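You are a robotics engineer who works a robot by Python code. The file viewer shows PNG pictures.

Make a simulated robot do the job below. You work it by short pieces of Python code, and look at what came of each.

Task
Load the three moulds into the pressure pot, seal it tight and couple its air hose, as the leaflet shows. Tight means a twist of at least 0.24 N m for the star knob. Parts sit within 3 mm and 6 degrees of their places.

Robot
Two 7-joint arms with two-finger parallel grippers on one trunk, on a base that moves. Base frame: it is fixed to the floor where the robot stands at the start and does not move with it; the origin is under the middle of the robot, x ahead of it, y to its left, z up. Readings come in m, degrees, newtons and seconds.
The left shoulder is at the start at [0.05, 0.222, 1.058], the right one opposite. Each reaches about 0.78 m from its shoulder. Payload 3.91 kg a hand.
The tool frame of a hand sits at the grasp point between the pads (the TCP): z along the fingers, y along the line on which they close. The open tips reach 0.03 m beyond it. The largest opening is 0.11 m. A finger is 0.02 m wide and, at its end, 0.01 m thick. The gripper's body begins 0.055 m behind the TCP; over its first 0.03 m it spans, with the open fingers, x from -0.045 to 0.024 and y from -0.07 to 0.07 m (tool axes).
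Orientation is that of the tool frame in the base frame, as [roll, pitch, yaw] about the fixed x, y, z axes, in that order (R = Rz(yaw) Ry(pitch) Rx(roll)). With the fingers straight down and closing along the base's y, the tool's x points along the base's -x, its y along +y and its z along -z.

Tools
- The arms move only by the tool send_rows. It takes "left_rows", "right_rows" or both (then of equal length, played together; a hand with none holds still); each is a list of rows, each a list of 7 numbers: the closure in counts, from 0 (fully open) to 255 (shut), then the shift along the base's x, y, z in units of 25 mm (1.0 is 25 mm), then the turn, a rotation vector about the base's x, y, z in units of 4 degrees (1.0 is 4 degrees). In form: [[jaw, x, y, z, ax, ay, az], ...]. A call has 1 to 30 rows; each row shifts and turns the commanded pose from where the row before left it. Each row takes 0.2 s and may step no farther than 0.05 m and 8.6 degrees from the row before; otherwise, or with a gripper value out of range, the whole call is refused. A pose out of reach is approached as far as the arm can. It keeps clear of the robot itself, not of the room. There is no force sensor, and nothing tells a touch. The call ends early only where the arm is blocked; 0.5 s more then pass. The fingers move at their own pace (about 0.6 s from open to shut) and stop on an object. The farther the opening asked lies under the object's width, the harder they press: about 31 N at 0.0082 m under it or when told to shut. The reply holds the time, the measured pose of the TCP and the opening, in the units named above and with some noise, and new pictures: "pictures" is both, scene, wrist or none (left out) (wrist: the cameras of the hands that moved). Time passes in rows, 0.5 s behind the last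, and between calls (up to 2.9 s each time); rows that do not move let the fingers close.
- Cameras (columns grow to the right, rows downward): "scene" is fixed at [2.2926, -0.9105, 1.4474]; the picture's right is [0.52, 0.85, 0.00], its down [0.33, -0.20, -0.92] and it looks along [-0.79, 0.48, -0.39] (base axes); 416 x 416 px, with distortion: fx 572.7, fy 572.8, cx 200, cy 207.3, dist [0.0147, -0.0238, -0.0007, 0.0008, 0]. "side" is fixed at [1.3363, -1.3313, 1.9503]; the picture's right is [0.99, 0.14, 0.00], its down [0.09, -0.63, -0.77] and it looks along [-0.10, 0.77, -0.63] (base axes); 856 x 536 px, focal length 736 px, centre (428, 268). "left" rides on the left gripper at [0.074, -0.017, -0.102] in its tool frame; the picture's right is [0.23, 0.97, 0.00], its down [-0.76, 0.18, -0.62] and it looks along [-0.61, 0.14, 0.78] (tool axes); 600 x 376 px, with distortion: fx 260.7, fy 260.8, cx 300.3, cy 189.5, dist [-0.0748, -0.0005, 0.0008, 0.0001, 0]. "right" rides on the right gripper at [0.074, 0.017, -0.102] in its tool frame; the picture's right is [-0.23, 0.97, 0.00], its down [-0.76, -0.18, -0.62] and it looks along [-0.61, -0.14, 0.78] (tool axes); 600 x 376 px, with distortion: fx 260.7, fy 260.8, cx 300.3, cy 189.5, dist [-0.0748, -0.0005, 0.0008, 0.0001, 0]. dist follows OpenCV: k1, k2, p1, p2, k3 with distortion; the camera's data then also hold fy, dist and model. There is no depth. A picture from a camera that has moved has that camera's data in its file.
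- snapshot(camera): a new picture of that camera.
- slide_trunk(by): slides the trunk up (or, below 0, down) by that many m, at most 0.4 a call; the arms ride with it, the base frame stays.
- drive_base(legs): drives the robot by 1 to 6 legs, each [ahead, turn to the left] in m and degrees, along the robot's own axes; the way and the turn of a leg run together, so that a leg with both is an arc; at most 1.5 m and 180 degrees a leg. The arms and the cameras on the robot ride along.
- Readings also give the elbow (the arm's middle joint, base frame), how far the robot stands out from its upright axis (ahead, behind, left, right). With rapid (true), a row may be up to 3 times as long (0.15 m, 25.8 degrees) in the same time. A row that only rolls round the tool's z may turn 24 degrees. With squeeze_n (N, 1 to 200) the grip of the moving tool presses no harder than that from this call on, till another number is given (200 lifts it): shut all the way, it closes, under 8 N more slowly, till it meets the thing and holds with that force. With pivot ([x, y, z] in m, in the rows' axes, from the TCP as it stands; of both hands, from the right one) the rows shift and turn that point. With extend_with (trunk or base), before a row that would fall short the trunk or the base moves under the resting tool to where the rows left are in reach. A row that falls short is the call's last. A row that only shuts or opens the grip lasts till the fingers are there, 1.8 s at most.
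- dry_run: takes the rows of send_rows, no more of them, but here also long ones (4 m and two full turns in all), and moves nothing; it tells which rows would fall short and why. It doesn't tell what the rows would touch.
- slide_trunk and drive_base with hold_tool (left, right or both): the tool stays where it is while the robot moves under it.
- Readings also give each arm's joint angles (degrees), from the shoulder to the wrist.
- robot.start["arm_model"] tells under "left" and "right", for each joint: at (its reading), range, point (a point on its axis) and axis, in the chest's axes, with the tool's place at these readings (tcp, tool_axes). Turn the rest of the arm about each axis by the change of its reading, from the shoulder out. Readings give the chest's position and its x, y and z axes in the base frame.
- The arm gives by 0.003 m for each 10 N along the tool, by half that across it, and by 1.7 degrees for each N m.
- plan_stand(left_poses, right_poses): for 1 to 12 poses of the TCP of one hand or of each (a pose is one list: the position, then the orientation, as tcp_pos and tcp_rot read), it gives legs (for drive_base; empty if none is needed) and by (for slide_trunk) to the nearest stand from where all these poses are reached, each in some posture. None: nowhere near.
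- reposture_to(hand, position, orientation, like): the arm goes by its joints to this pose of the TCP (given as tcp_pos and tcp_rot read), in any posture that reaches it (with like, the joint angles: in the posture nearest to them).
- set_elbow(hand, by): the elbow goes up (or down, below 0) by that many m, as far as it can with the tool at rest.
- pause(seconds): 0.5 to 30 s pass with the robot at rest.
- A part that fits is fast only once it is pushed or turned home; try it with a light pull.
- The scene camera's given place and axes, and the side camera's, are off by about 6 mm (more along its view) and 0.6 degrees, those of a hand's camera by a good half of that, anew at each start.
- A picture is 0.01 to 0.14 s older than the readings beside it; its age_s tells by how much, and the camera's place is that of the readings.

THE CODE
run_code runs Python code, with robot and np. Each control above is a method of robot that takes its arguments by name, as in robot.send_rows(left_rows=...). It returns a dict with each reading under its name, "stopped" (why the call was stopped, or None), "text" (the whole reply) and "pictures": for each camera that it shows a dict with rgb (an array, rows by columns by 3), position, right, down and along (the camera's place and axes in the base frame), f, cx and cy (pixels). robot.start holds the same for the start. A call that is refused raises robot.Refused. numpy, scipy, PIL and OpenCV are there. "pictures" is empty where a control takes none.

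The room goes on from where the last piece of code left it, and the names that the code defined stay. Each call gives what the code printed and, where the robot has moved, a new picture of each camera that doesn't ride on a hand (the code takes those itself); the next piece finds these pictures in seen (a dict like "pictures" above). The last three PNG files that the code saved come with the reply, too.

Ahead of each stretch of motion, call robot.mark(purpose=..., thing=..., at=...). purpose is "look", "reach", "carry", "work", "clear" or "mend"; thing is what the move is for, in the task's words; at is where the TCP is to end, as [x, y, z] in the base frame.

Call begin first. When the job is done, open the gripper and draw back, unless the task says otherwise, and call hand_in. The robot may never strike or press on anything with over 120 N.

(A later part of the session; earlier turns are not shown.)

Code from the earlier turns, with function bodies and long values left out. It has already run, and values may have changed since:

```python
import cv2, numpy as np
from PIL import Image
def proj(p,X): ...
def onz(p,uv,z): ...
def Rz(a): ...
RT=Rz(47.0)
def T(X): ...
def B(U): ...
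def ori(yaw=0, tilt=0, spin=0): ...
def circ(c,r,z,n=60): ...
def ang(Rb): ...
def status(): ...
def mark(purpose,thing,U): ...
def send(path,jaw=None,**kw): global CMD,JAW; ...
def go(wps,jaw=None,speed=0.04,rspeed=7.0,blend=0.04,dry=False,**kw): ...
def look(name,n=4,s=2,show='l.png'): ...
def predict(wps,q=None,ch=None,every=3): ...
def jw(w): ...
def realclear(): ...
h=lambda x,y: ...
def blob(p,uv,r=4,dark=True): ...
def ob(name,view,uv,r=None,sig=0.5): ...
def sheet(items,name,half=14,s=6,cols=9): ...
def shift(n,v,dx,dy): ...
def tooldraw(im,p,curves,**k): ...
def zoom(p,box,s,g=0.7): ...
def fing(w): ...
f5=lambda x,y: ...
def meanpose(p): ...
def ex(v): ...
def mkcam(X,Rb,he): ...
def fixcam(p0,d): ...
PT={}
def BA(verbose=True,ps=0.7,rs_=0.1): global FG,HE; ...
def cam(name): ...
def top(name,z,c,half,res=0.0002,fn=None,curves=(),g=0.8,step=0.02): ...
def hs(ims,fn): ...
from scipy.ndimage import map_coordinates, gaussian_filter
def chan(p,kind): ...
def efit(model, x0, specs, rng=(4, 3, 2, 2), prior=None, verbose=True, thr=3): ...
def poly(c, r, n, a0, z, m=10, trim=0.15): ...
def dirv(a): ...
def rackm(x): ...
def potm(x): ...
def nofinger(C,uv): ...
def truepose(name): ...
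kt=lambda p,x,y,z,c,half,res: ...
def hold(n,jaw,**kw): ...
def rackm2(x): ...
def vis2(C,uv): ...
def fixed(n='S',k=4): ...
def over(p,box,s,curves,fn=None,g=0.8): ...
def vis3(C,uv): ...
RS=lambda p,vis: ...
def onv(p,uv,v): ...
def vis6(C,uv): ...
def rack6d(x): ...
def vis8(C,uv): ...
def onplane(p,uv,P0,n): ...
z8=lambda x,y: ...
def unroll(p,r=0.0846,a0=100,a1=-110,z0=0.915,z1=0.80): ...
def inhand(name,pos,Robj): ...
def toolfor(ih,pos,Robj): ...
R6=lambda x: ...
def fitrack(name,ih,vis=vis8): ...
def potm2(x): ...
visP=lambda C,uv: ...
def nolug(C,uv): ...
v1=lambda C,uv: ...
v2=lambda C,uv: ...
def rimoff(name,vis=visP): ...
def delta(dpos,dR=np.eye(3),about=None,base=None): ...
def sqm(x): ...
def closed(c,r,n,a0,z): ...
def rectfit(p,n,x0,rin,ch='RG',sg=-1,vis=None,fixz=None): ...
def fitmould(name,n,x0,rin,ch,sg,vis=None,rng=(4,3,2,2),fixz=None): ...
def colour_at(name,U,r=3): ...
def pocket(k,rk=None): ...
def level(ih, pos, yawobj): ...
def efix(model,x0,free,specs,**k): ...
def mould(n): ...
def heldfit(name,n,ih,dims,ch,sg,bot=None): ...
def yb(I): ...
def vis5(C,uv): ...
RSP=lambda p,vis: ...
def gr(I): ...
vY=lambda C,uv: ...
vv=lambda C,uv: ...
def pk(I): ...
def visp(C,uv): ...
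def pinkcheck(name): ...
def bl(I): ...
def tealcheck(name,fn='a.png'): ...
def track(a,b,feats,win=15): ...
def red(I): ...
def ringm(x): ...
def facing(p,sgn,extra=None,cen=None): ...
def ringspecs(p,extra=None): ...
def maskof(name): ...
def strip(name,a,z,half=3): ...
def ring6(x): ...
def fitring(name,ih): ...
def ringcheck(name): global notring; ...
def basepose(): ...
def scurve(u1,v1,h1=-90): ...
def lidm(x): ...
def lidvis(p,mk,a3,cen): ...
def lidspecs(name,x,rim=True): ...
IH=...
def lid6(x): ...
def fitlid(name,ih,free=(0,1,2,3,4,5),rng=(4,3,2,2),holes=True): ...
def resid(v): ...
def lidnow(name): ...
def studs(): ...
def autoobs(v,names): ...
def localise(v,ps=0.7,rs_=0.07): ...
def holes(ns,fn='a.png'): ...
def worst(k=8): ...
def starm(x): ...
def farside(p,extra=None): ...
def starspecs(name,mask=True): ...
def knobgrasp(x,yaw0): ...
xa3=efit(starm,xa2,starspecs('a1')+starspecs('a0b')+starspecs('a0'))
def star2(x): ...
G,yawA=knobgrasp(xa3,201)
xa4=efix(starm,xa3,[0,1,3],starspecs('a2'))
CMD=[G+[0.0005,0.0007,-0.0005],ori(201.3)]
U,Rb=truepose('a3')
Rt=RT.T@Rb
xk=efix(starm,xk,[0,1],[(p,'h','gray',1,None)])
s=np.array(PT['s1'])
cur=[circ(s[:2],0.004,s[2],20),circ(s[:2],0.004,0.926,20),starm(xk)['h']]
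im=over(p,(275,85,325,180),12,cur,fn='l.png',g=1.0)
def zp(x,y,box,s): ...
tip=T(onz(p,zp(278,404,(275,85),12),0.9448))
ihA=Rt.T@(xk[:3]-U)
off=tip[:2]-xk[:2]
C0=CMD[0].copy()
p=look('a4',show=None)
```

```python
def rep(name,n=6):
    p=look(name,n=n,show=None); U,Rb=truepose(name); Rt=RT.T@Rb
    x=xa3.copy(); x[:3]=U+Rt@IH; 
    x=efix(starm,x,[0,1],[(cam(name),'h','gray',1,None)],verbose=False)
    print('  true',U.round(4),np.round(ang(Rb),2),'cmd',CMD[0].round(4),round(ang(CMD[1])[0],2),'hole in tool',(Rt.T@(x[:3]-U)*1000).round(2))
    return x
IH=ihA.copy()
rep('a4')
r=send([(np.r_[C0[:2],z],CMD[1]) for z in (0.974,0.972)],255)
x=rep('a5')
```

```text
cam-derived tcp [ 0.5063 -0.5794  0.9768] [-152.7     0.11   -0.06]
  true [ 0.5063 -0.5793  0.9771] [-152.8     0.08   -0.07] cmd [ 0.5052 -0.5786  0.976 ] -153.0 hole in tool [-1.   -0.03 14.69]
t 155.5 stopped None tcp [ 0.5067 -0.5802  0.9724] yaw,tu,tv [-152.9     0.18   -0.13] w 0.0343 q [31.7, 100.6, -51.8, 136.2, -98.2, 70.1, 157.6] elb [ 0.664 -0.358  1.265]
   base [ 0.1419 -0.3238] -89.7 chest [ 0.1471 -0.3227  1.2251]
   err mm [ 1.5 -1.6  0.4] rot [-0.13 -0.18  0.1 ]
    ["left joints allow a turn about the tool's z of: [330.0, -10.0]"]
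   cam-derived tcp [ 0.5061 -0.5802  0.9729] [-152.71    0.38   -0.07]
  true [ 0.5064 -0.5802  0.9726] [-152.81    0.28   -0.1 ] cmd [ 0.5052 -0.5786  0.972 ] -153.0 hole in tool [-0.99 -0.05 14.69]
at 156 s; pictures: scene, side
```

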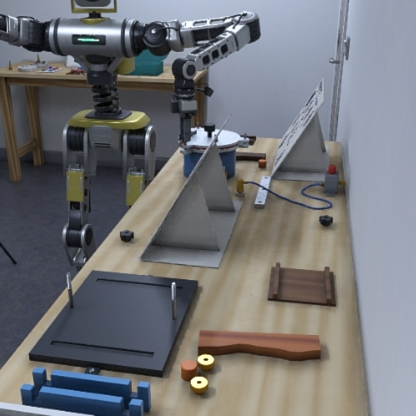

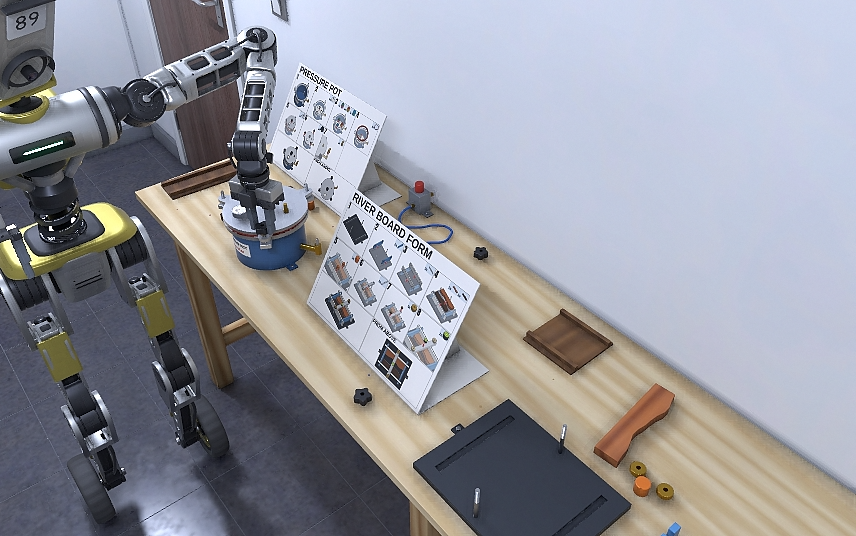

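```python
r=send([(np.r_[C0[:2],z],CMD[1]) for z in (0.969,0.9665,0.965)],255)
x=rep('a6')
Image.fromarray(zoom(cam('a6'),(200,60,400,220),5,0.8)).save('l.png')
```

```text
t 156.3 stopped None tcp [ 0.5067 -0.5796  0.9699] yaw,tu,tv [-152.9     0.18    0.09] w 0.0343 q [31.2, 100.2, -52.3, 135.8, -99.0, 69.7, 157.6] elb [ 0.667 -0.365  1.262]
   base [ 0.1419 -0.3237] -89.7 chest [ 0.1459 -0.3228  1.2253]
   err mm [ 1.5 -1.   4.9] rot [ 0.09 -0.18  0.1 ]
    ["left joints allow a turn about the tool's z of: [330.0, -10.0]"]
   cam-derived tcp [ 0.5071 -0.5801  0.9696] [-152.76    0.33    0.04]
  true [ 0.5069 -0.5799  0.9698] [-152.83    0.26    0.06] cmd [ 0.5052 -0.5786  0.965 ] -153.0 hole in tool [-0.84 -0.06 14.69]
at 156 s; pictures: scene, side, l.png
```

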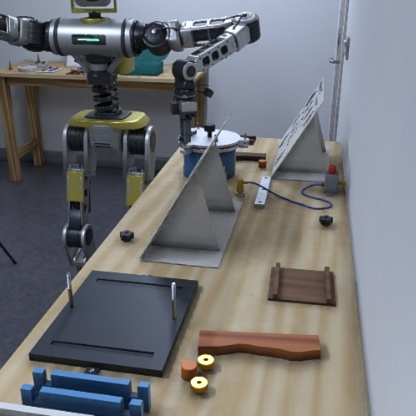

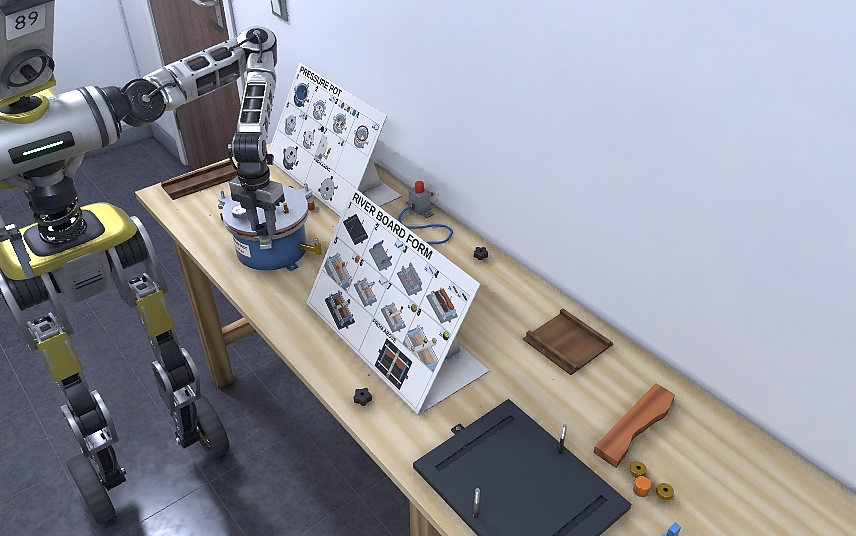

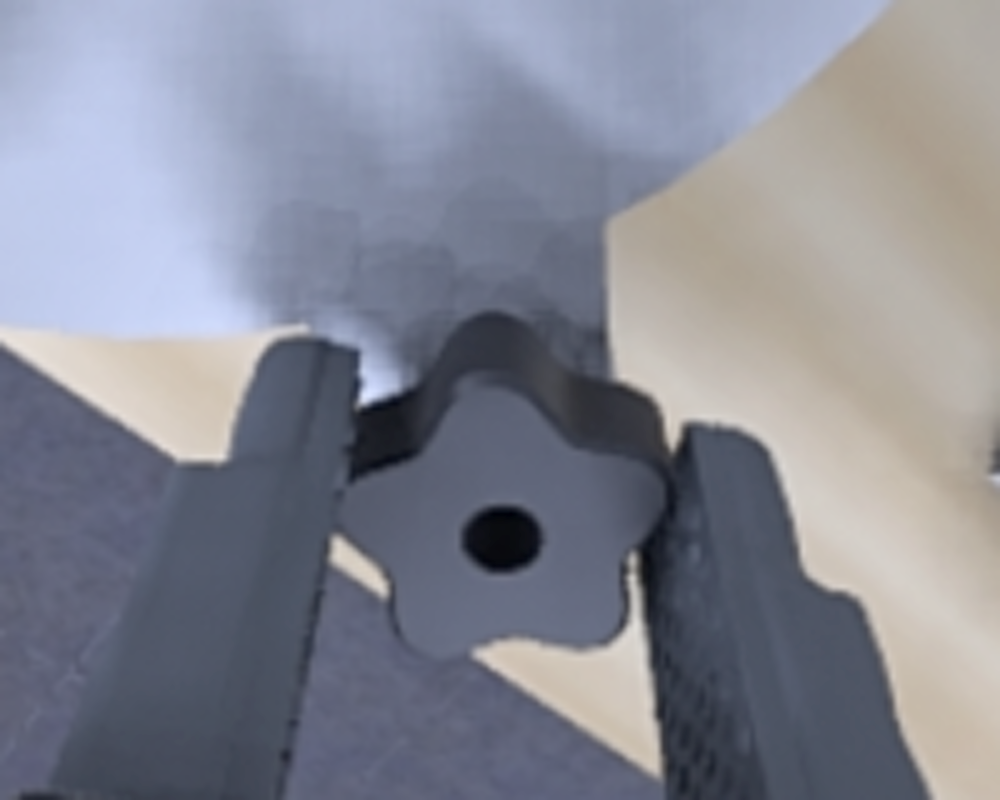

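```python
def turn(deg,z1,step=16,ihxy=None,jaw=255,zearly=False):
    ih=IH[:2] if ihxy is None else ihxy
    U0,R0=CMD[0].copy(),CMD[1].copy(); ax=U0+(RT.T@R0)@np.r_[ih,0]
    n=max(1,int(np.ceil(abs(deg)/step+ (0.9 if abs(deg)>2*step else 0)))); w=np.ones(n)
    if n>2: w[0]=0.6; w[-1]=0.5
    s=np.cumsum(w)/w.sum(); path=[]
    for i,t in enumerate(s):
        U,R=delta([0,0,(z1-U0[2])*(min(1,(i+1)/2) if zearly else t)],Rz(deg*t),about=ax,base=(U0,R0)); path.append((U,R))
    kw={'rapid':True} if abs(deg)/w.sum()>8.5 else {}
    return send(path,jaw,**kw)
IH=np.array([-0.0009,0,0.0147])
mark('work','star knob',[0.506,-0.580,0.963])
r=turn(-120,0.9665,zearly=True)
x=rep('a7')
Image.fromarray(zoom(cam('a7'),(0,0,600,376),2,0.8)).save('l.png')
```

```text
t 158.7 stopped None tcp [ 0.5048 -0.582   0.9689] yaw,tu,tv [86.9   0.09 -0.21] w 0.0343 q [31.8, 99.7, -52.9, 135.6, -99.3, 69.5, 37.4] elb [ 0.667 -0.363  1.263]
   base [ 0.1419 -0.3237] -89.7 chest [ 0.1474 -0.3211  1.227 ]
   err mm [ 0.5 -2.   2.4] rot [-0.21 -0.09 -0.1 ]
    ["left joints allow a turn about the tool's z of: [210.0, -130.0]"]
   cam-derived tcp [ 0.5051 -0.5819  0.9699] [86.92 -0.16 -0.16]
  true [ 0.5049 -0.5819  0.9694] [86.91 -0.03 -0.18] cmd [ 0.5044 -0.5799  0.9665] 87.0 hole in tool [-0.84 -0.17 14.7 ]
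at 159 s; pictures: scene, side, l.png
```

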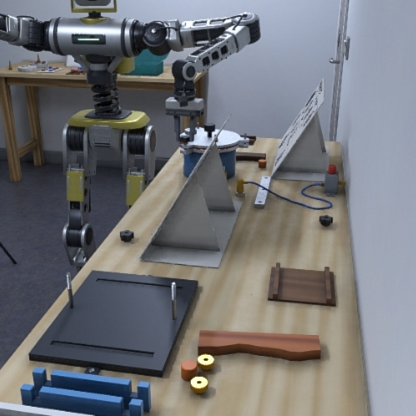

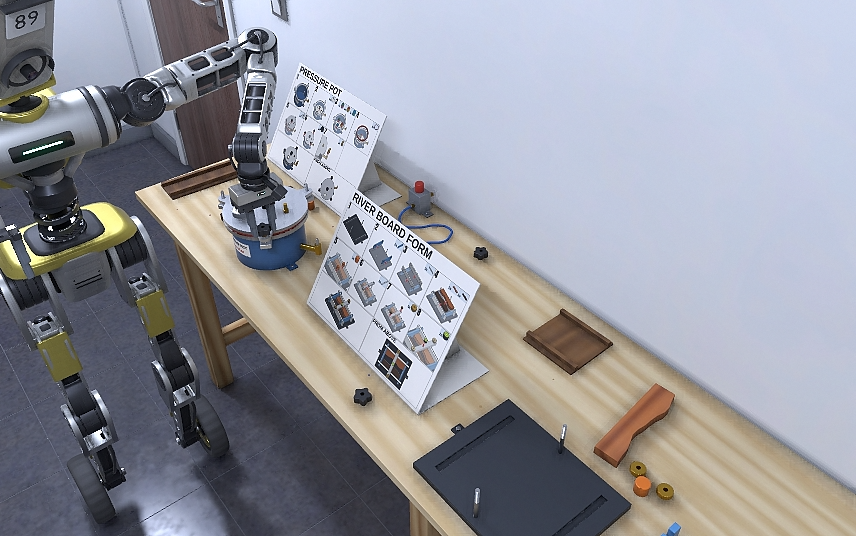

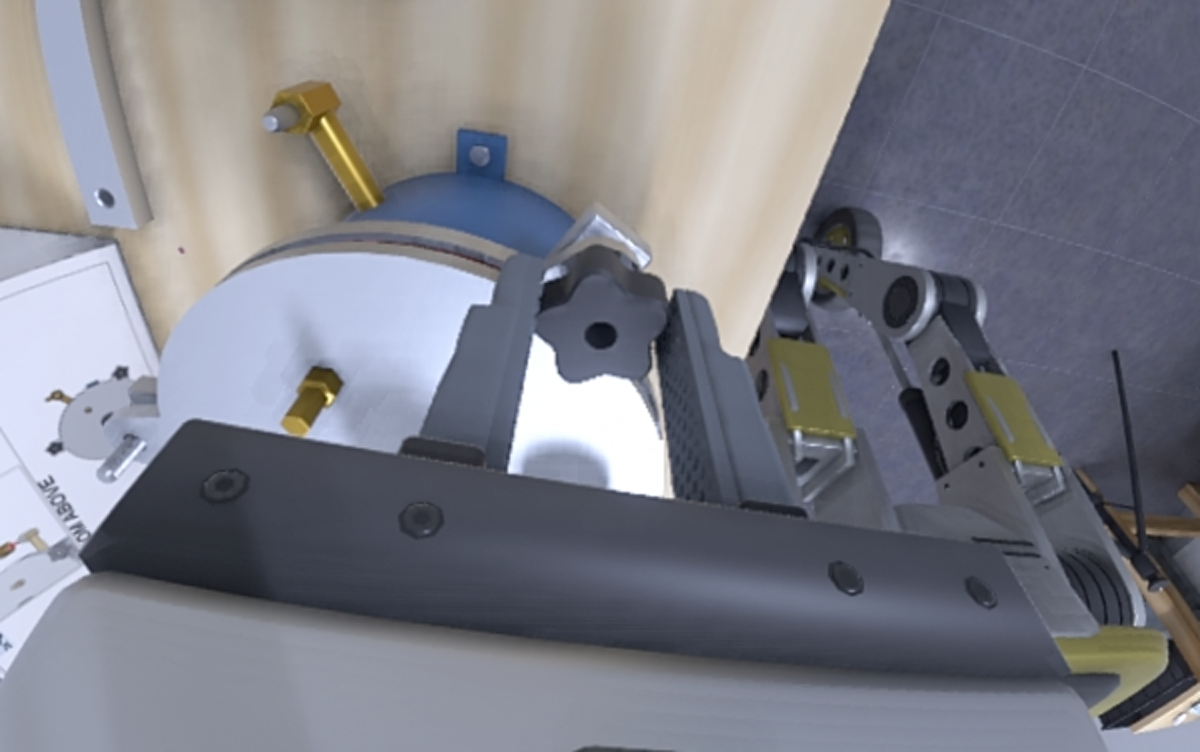

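```python
r=turn(-200,0.9655,step=20)
x=rep('a8')
Image.fromarray(zoom(cam('a8'),(0,0,600,376),2,0.8)).save('l.png')
```

```text
t 161.2 stopped None tcp [ 0.5054 -0.5789  0.9681] yaw,tu,tv [-112.9     0.17    0.15] w 0.0343 q [24.0, 101.2, -46.4, 135.8, -98.8, 67.6, -162.0] elb [ 0.666 -0.369  1.272]
   base [ 0.1419 -0.3238] -89.7 chest [ 0.1475 -0.3209  1.227 ]
   err mm [ 0.7 -0.7  2.6] rot [ 0.15 -0.17  0.1 ]
    ["left joints allow a turn about the tool's z of: [10.0, -330.0]"]
   cam-derived tcp [ 0.5056 -0.5796  0.9684] [-112.9     0.28    0.11]
  true [ 0.5055 -0.5792  0.9682] [-112.9     0.23    0.13] cmd [ 0.5048 -0.5782  0.9655] -113.0 hole in tool [-0.93 -0.05 14.7 ]
at 161 s; pictures: scene, side, l.png
```

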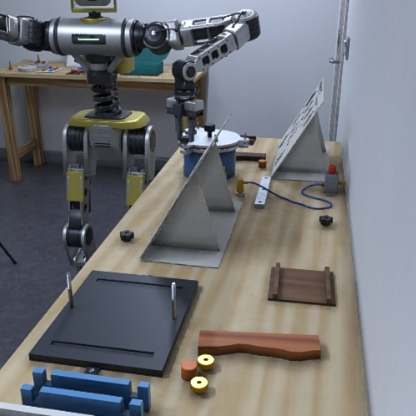

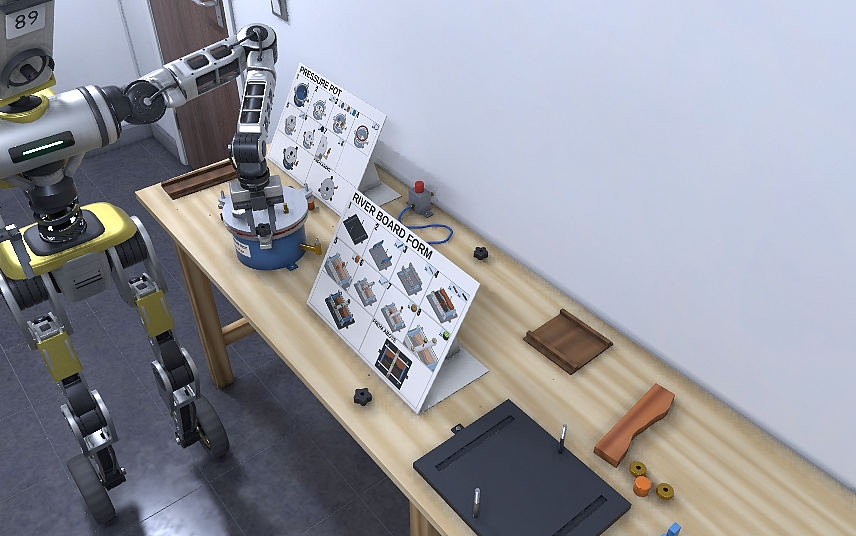

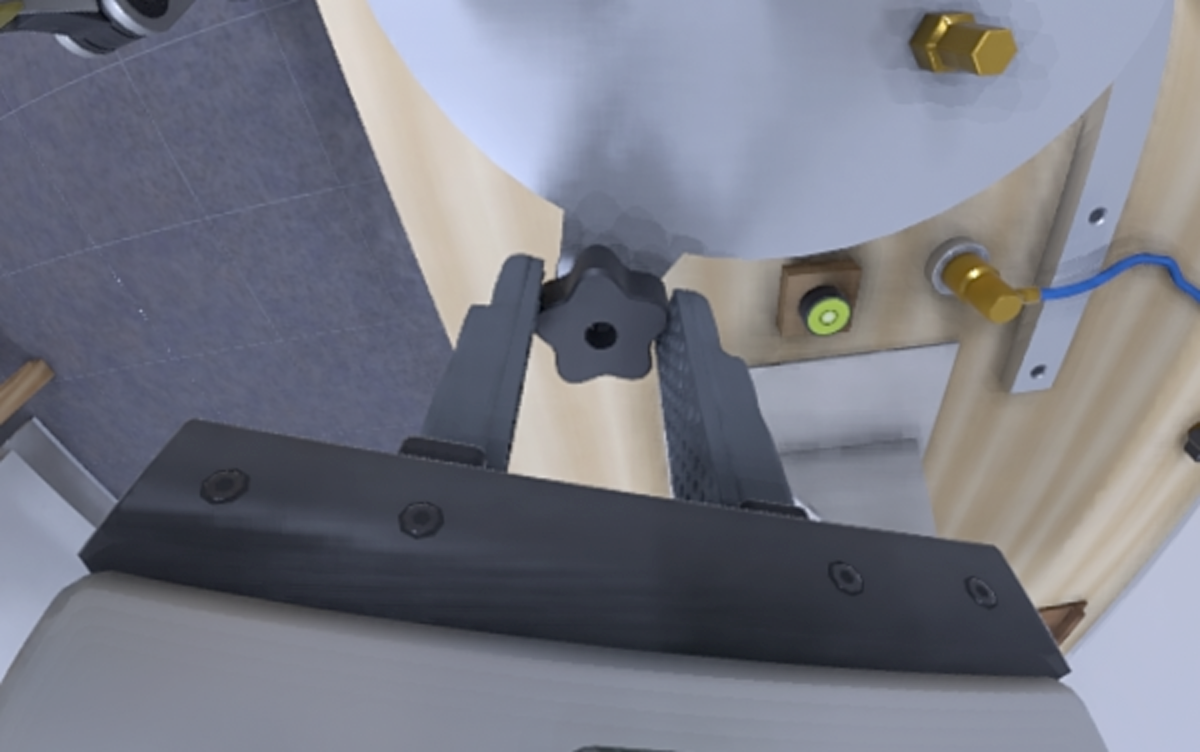

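```python
r=send([(np.r_[CMD[0][:2],z],CMD[1]) for z in (0.969,0.9715)],255)
x=rep('a9')
```

```text
t 161.7 stopped None tcp [ 0.5055 -0.579   0.9681] yaw,tu,tv [-113.      0.08    0.18] w 0.0343 q [24.0, 101.4, -46.4, 136.0, -98.6, 67.5, -162.1] elb [ 0.662 -0.367  1.272]
   base [ 0.1419 -0.3238] -89.7 chest [ 0.1473 -0.3229  1.2266]
   err mm [ 0.7 -0.8 -3.4] rot [ 0.18 -0.08 -0.  ]
    ["left joints allow a turn about the tool's z of: [10.0, -330.0]"]
   cam-derived tcp [ 0.5063 -0.579   0.9676] [-112.9     0.21    0.18]
  true [ 0.5059 -0.579   0.9679] [-112.95    0.14    0.18] cmd [ 0.5048 -0.5782  0.9715] -113.0 hole in tool [-0.93 -0.06 14.7 ]
at 162 s; pictures: scene, side
```

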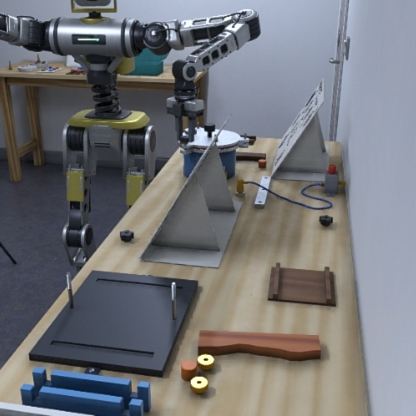

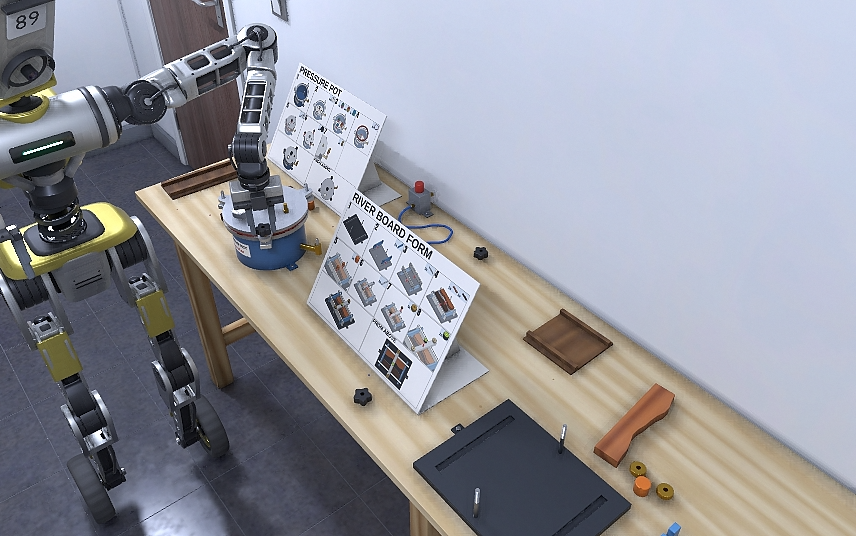

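```python
AX=(CMD[0]+(RT.T@CMD[1])@np.r_[IH[:2],0])[:2]; print(AX)
def rollpath(deg,U,R0,step=23.5,z1=None):
    n=int(np.ceil(abs(deg)/step+0.6)); w=np.ones(n)
    if n>2: w[0]=0.7; w[-1]=0.7
    s=np.cumsum(w)/w.sum(); U=np.array(U,float)
    return [(U+([0,0,0] if z1 is None else np.array([0,0,(z1-U[2])*t])),RT@Rz(deg*t)@RT.T@R0) for t in s]
def rewind(z,deg=324,AXx=None):
    U=np.r_[AX if AXx is None else AXx,z]; R0=CMD[1].copy()
    pre=[(U,R0)]*2; rp=rollpath(deg,U,R0)
    return send(pre+rp,[jw(0.05)]*(len(pre)+len(rp)))
r=rewind(0.9670)
IH=np.array([0,0,0.0140])
x=rep('a10')
Image.fromarray(zoom(cam('a10'),(200,60,400,220),5,0.8)).save('l.png')
```

```text
[ 0.5044 -0.579 ]
t 165.6 stopped None tcp [ 0.5058 -0.5793  0.9679] yaw,tu,tv [-148.7    -0.26   -0.16] w 0.0505 q [33.7, 99.8, -55.4, 135.8, -99.8, 69.2, 161.7] elb [ 0.665 -0.362  1.262]
   base [ 0.1419 -0.3238] -89.7 chest [ 0.146  -0.3223  1.2276]
   err mm [ 1.3 -0.3  0.9] rot [-0.16  0.26  0.3 ]
    ["left joints allow a turn about the tool's z of: [330.0, -10.0]"]
   cam-derived tcp [ 0.5066 -0.5803  0.9676] [-148.73   -0.08   -0.23]
  true [ 0.5062 -0.5798  0.9677] [-148.72   -0.17   -0.19] cmd [ 0.5044 -0.579   0.967 ] -149.0 hole in tool [ 0.1   0.63 14.  ]
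at 166 s; pictures: scene, side, l.png
```

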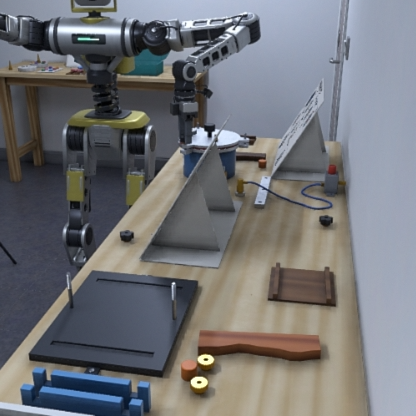

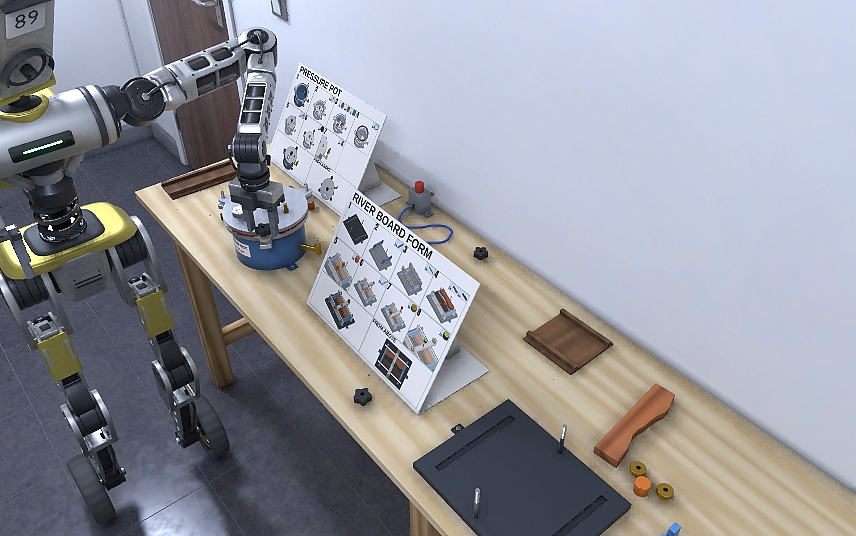

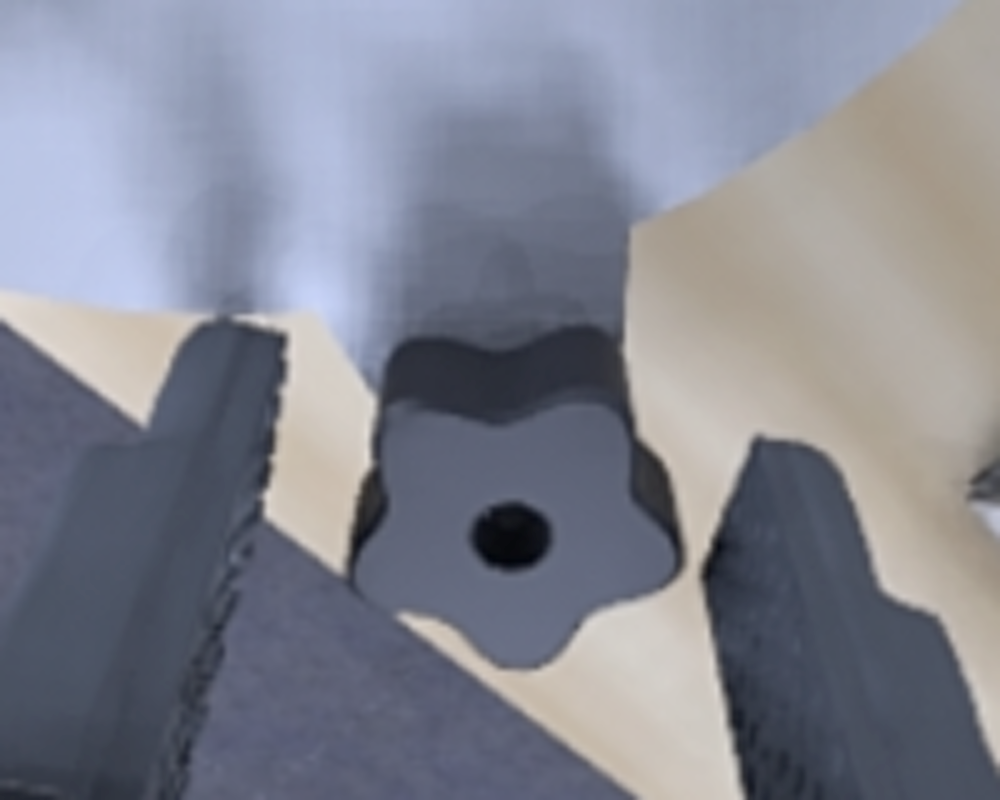

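```python
def phi_in_tool(name,x):
    U,Rb=truepose(name); y=x.copy(); best=None
    sp=[(cam(name),'s','gray',0,maskof(name))]
    return y
def stroke(deg,z1,pre=0):
    U=CMD[0].copy(); R0=CMD[1].copy()
    n=int(np.ceil(abs(deg)/21+0.8)); w=np.ones(n)
    if n>2: w[0]=0.6; w[-1]=0.6
    s=np.cumsum(w)/w.sum()
    path=[(U,R0)]*pre+[(np.r_[U[:2],U[2]+(z1-U[2])*t],RT@Rz(deg*t)@RT.T@R0) for t in s]
    return send(path,255,rapid=True)
r=stroke(-162,0.9658,pre=2)
x=rep('a11')
Image.fromarray(zoom(cam('a11'),(0,0,600,376),2,0.8)).save('l.png')
```

```text
t 168.5 stopped None tcp [ 0.5053 -0.5807  0.9673] yaw,tu,tv [48.9  -0.01  0.14] w 0.0343 q [27.6, 99.8, -49.7, 135.4, -99.4, 68.7, -0.3] elb [ 0.663 -0.366  1.265]
   base [ 0.1419 -0.3237] -89.7 chest [ 0.146  -0.3222  1.2277]
   err mm [ 0.9 -1.7  1.5] rot [ 0.14  0.01 -0.1 ]
    ["left joints allow a turn about the tool's z of: [170.0, -170.0]"]
   cam-derived tcp [ 0.505  -0.5801  0.9667] [48.88 -0.02  0.24]
  true [ 0.5051 -0.5804  0.967 ] [48.89 -0.02  0.19] cmd [ 0.5044 -0.579   0.9658] 49.0 hole in tool [-0.24 -0.03 14.  ]
at 168 s; pictures: scene, side, l.png
```

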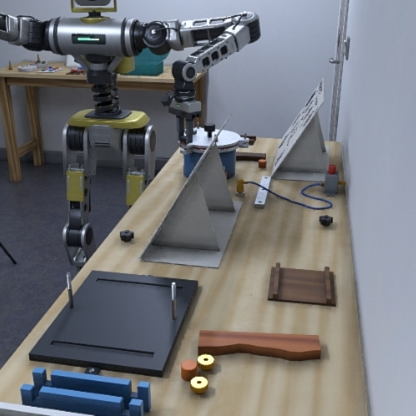

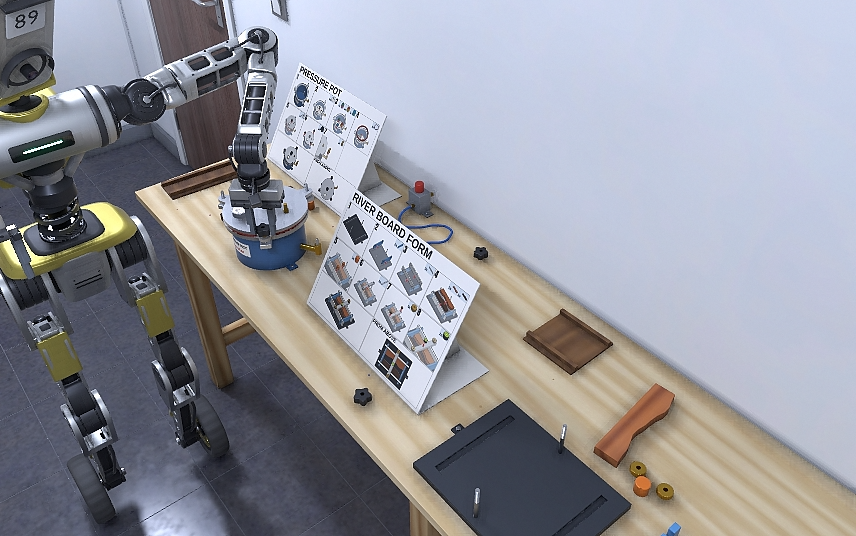

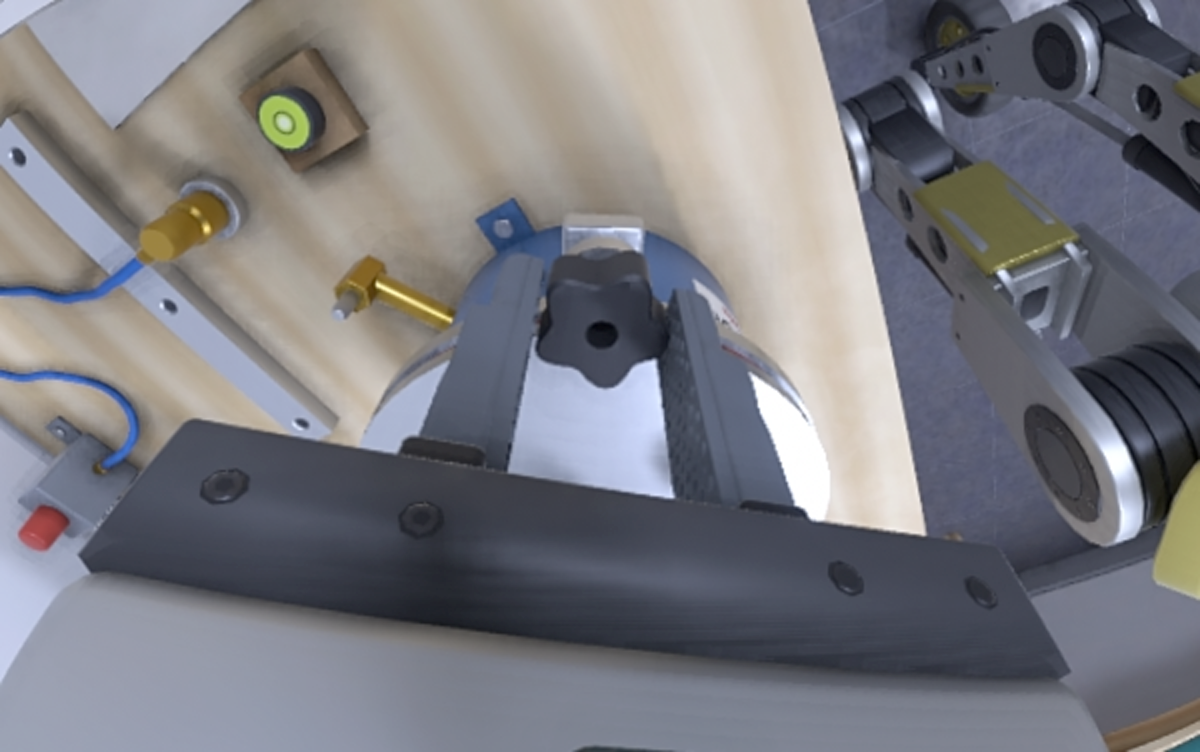

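```python
def phase(name,ih=None):
    p=cam(name); U,Rb=truepose(name); Rt=RT.T@Rb; c=U+Rt@(IH if ih is None else ih)
    x=np.r_[c,0,0.0153,0.0023,0.004]; x=efix(starm,x,[0,1],[(p,'h','gray',1,None)],verbose=False)
    I=gaussian_filter(p['rgb'].astype(float).mean(2),0.6); yaw=ang(Rb)[0]; sc=[]; ph=np.arange(0,72,0.5)
    for f in ph:
        y=x.copy(); y[3]=yaw+f; v=[]
        for r0 in (0.0143,0.0165):
            y[4]=r0; uv=proj(p,B(starm(y)['s'])); v.append(map_coordinates(I,[uv[:,1],uv[:,0]],order=1))
        sc.append(np.minimum(np.abs(v[0]-v[1]),15).mean()-0.3*np.abs(v[0]-np.median(v[0])).mean())
    return ph[int(np.argmax(sc))]
print([ (n,phase(n)) for n in ['a10','a11']])
r=stroke(-162,0.9650)
x=rep('a12'); print(phase('a12'))
Image.fromarray(zoom(cam('a12'),(200,60,400,220),5,0.8)).save('l.png')
```

```text
[('a10', np.float64(18.5)), ('a11', np.float64(17.5))]
t 170.6 stopped None tcp [ 0.5061 -0.5795  0.966 ] yaw,tu,tv [-113.      0.09   -0.04] w 0.0343 q [23.0, 101.7, -45.2, 136.0, -98.5, 67.1, -162.1] elb [ 0.662 -0.367  1.272]
   base [ 0.1419 -0.3238] -89.7 chest [ 0.1463 -0.3222  1.2221]
   err mm [ 1.7 -0.5  1. ] rot [-0.04 -0.09 -0.  ]
    ["left joints allow a turn about the tool's z of: [10.0, -330.0]"]
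   cam-derived tcp [ 0.5061 -0.5796  0.967 ] [-113.02    0.08   -0.2 ]
  true [ 0.5061 -0.5796  0.9665] [-113.01    0.09   -0.12] cmd [ 0.5044 -0.579   0.965 ] -113.0 hole in tool [-0.25  0.06 14.  ]
17.0
at 171 s; pictures: scene, side, l.png
```

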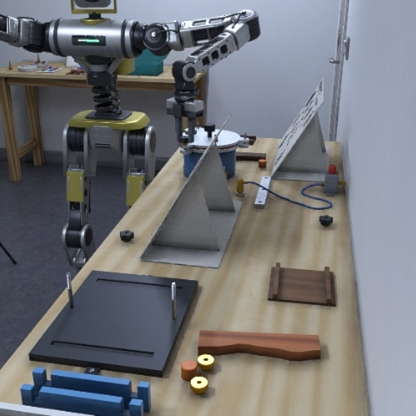

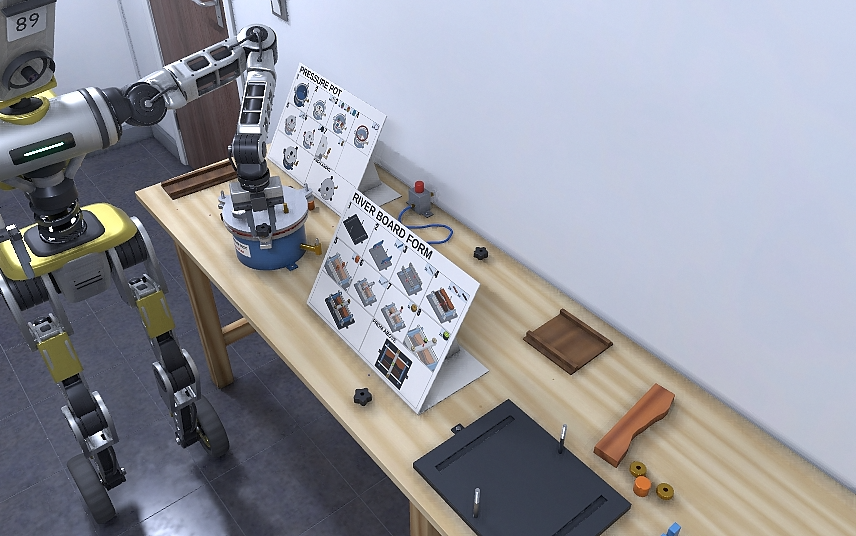

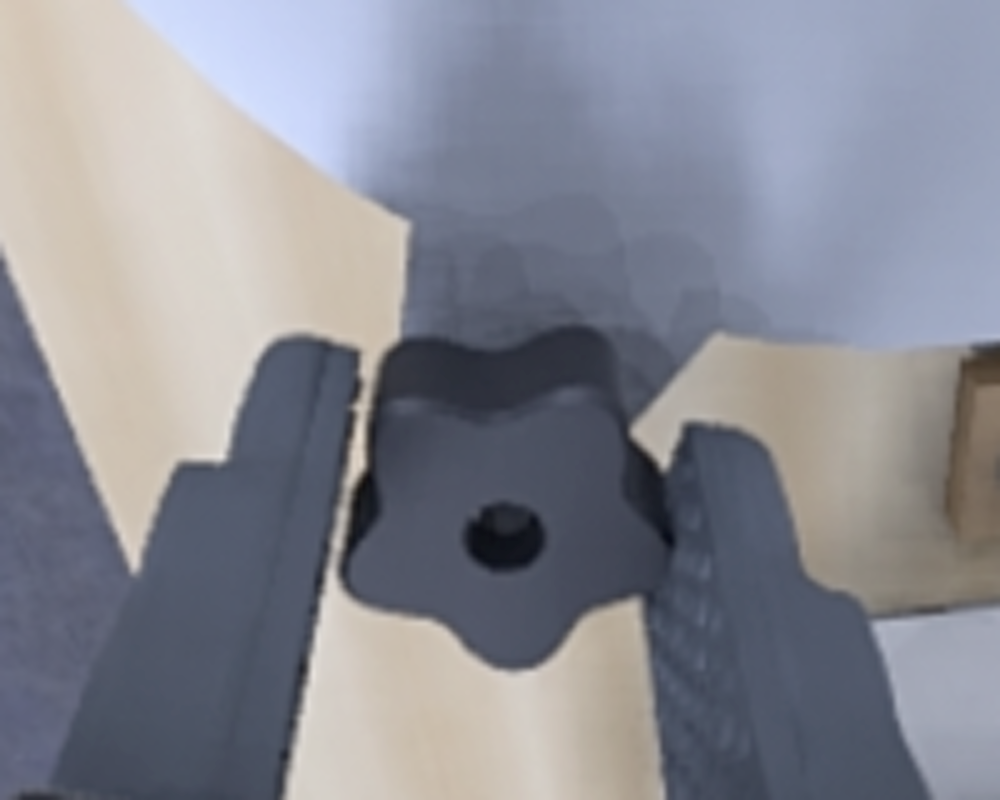

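```python
AX=AX+np.array([-0.0002,-0.0003])
r=rewind(0.9655)
r=stroke(-324,0.9641,pre=2)
x=rep('a13'); print(phase('a13'))
Image.fromarray(zoom(cam('a13'),(200,60,400,220),5,0.8)).save('l.png')
```

```text
t 174.7 stopped None tcp [ 0.5045 -0.58    0.9669] yaw,tu,tv [-149.      0.02   -0.22] w 0.0502 q [29.5, 100.3, -51.0, 136.0, -99.2, 68.8, 161.9] elb [ 0.664 -0.362  1.264]
   base [ 0.1419 -0.3238] -89.7 chest [ 0.1463 -0.3229  1.223 ]
   err mm [ 0.3 -0.6  1.4] rot [-0.22 -0.02  0.  ]
    ["left joints allow a turn about the tool's z of: [330.0, -10.0]"]
t 179.1 stopped None tcp [ 0.5052 -0.5802  0.9653] yaw,tu,tv [-113.      0.01   -0.22] w 0.0344 q [26.1, 100.3, -48.9, 135.6, -100.0, 67.7, -161.9] elb [ 0.663 -0.366  1.27 ]
   base [ 0.1419 -0.3238] -89.7 chest [ 0.1469 -0.323   1.228 ]
   err mm [ 1.  -0.9  1.2] rot [-0.22 -0.01  0.  ]
    ["left joints allow a turn about the tool's z of: [10.0, -330.0]"]
   cam-derived tcp [ 0.5052 -0.581   0.9642] [-112.86    0.13   -0.24]
  true [ 0.5052 -0.5806  0.9647] [-112.93    0.07   -0.23] cmd [ 0.5042 -0.5793  0.9641] -113.0 hole in tool [ 1.11 -0.05 14.  ]
54.5
at 179 s; pictures: scene, side, l.png
```

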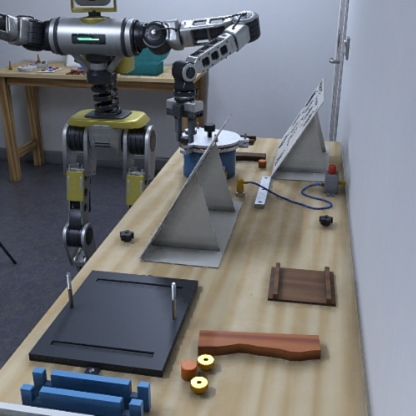

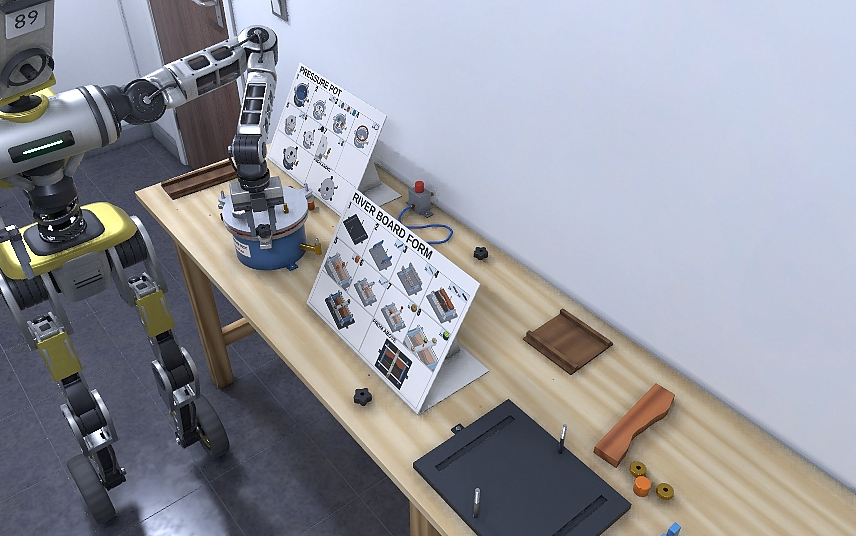

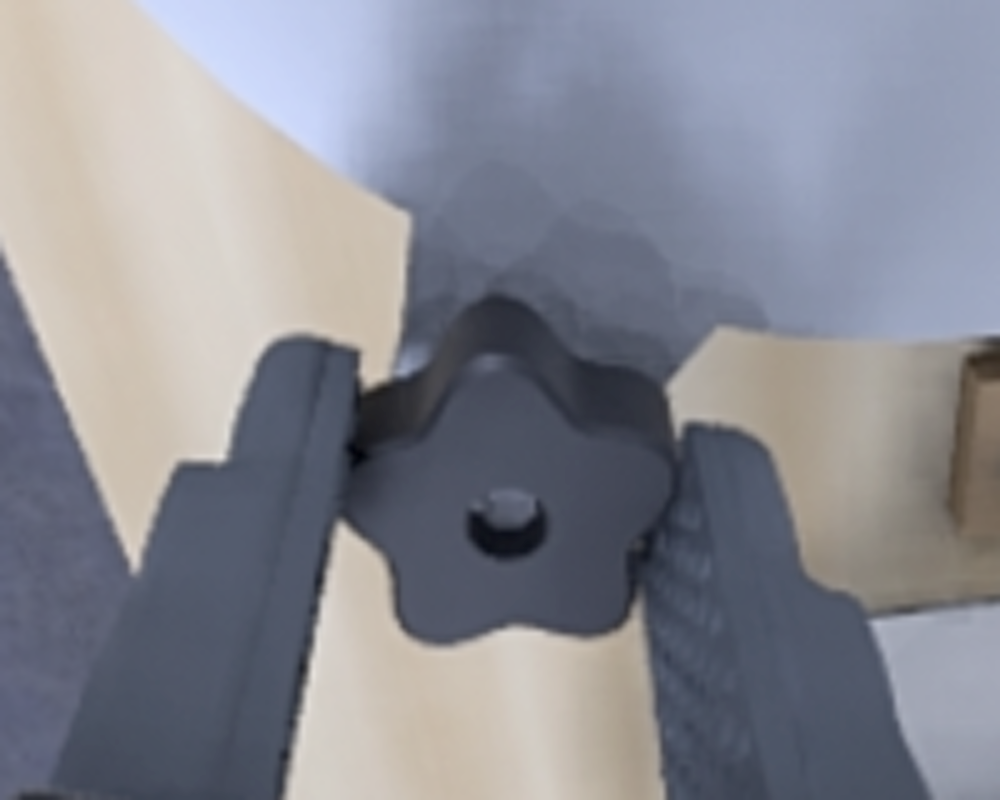

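```python
AX=AX+np.array([0.0004,0.0004])
r=rewind(0.9642)
r=stroke(-324,0.9629,pre=2)
x=rep('a14'); print(phase('a14'))
Image.fromarray(zoom(cam('a14'),(200,60,400,220),5,0.8)).save('l.png')
```

```text
t 183.1 stopped None tcp [ 0.5048 -0.578   0.9649] yaw,tu,tv [-148.8    0.    -0. ] w 0.0503 q [30.4, 100.3, -52.1, 136.0, -99.4, 68.7, 161.7] elb [ 0.668 -0.363  1.263]
   base [ 0.1419 -0.3238] -89.7 chest [ 0.1464 -0.3232  1.2243]
   err mm [0.2 0.9 0.7] rot [-0.  -0.   0.2]
    ["left joints allow a turn about the tool's z of: [330.0, -10.0]"]
t 187.6 stopped None tcp [ 0.5056 -0.5805  0.9636] yaw,tu,tv [-112.8     0.15   -0.17] w 0.0342 q [26.7, 100.1, -49.5, 135.7, -100.2, 67.9, -161.6] elb [ 0.664 -0.369  1.265]
   base [ 0.1419 -0.3238] -89.7 chest [ 0.1469 -0.3215  1.2267]
   err mm [ 1.  -1.6  0.7] rot [-0.17 -0.15  0.2 ]
    ["left joints allow a turn about the tool's z of: [10.0, -330.0]"]
   cam-derived tcp [ 0.5067 -0.5802  0.9636] [-112.78    0.29   -0.21]
  true [ 0.5061 -0.5804  0.9636] [-112.79    0.22   -0.19] cmd [ 0.5046 -0.5789  0.9629] -113.0 hole in tool [ 0.02  0.01 14.  ]
17.0
at 188 s; pictures: scene, side, l.png
```

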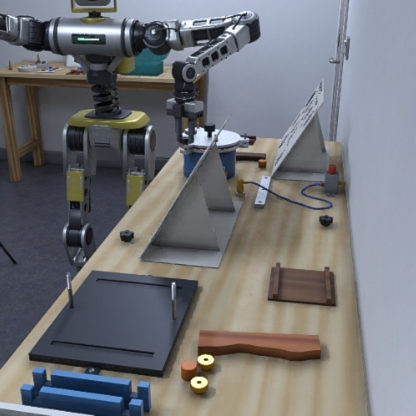

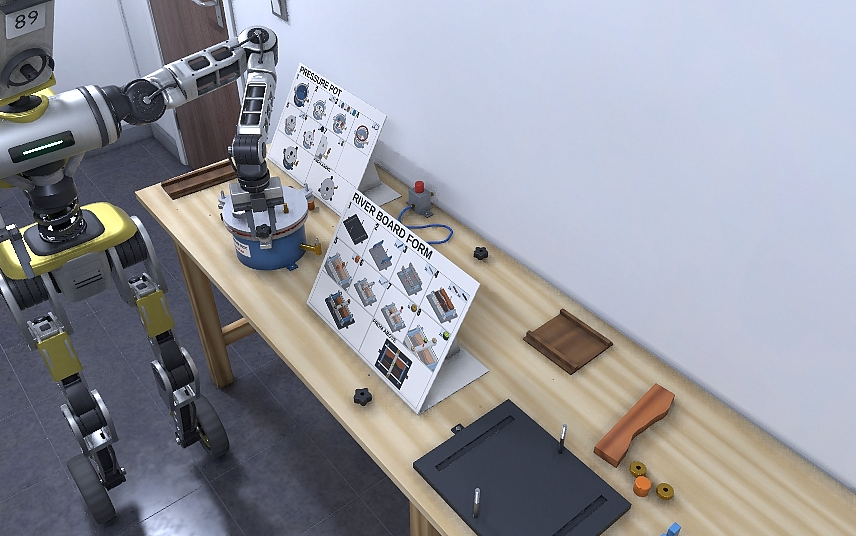

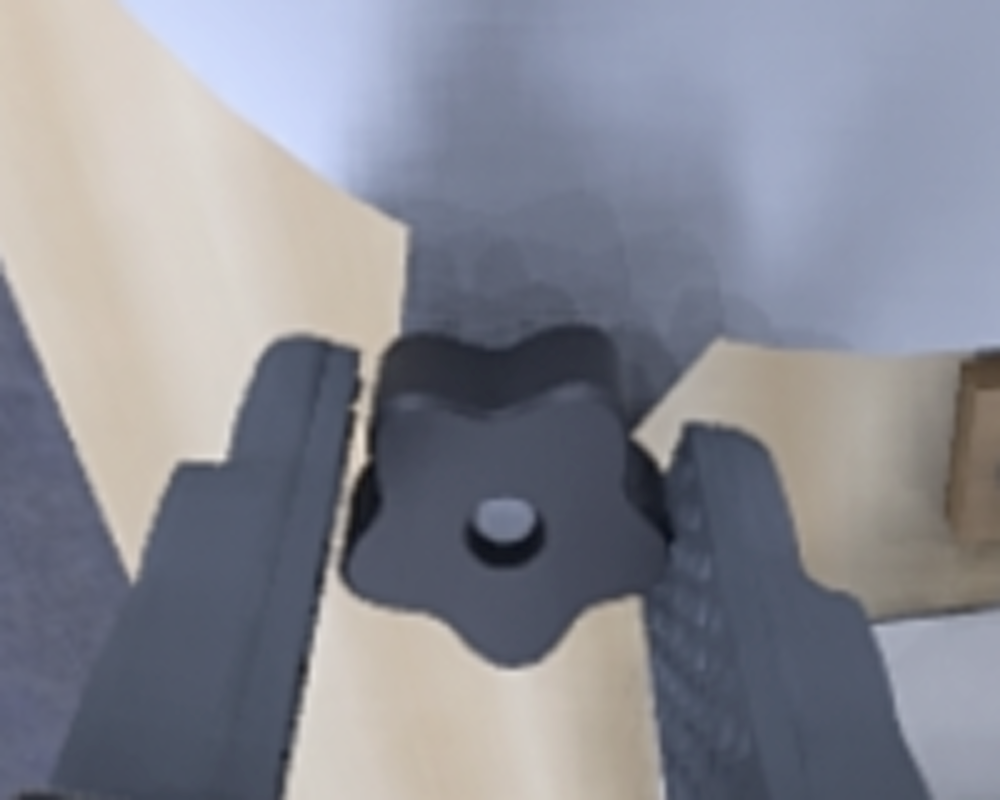

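```python
def chk(name):
    p=look(name,n=4,show=None); U,Rb=truepose(name); ph=phase(name)
    lag=(ang(Rb)[0]-ang(CMD[1])[0]+180)%360-180
    print('  >>',name,'z %.4f lag %.2f phase %.1f'%(U[2],lag,ph)); return lag,ph
import io,contextlib
def quiet(f,*a,**k):
    b=io.StringIO()
    with contextlib.redirect_stdout(b): r=f(*a,**k)
    for l in b.getvalue().split('\n'):
        if '>>' in l or 'DRY' in l or ('stopped' in l and 'stopped None' not in l): print(l)
    return r
r=quiet(rewind,0.9630)
ph0=53.5; TOT=1292
for i in range(3):
    r=quiet(stroke,-108,0.9630-0.0004*(i+1),pre=2 if i==0 else 0); TOT+=108
    lag,ph=quiet(chk,'a15_%d'%i)
    if lag>0.6 or abs((ph-ph0+36)%72-36)>3 or r['stopped']: break
print(TOT); status()
Image.fromarray(zoom(cam('a15_%d'%i),(200,60,400,220),5,0.8)).save('l.png')
```

```text
>> a15_0 z 0.9634 lag -0.14 phase 52.0
  >> a15_1 z 0.9626 lag 0.38 phase 53.0
  >> a15_2 z 0.9621 lag 0.47 phase 63.0
1616
t 196.9 stopped None tcp [ 0.5057 -0.5804  0.9632] yaw,tu,tv [-112.6    -0.02    0.22] w 0.0339 q [22.2, 101.0, -45.1, 135.6, -99.0, 67.2, -161.4] elb [ 0.664 -0.367  1.27 ]
   base [ 0.1419 -0.3238] -89.7 chest [ 0.1465 -0.3224  1.2227]
at 197 s; pictures: scene, side, l.png
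```

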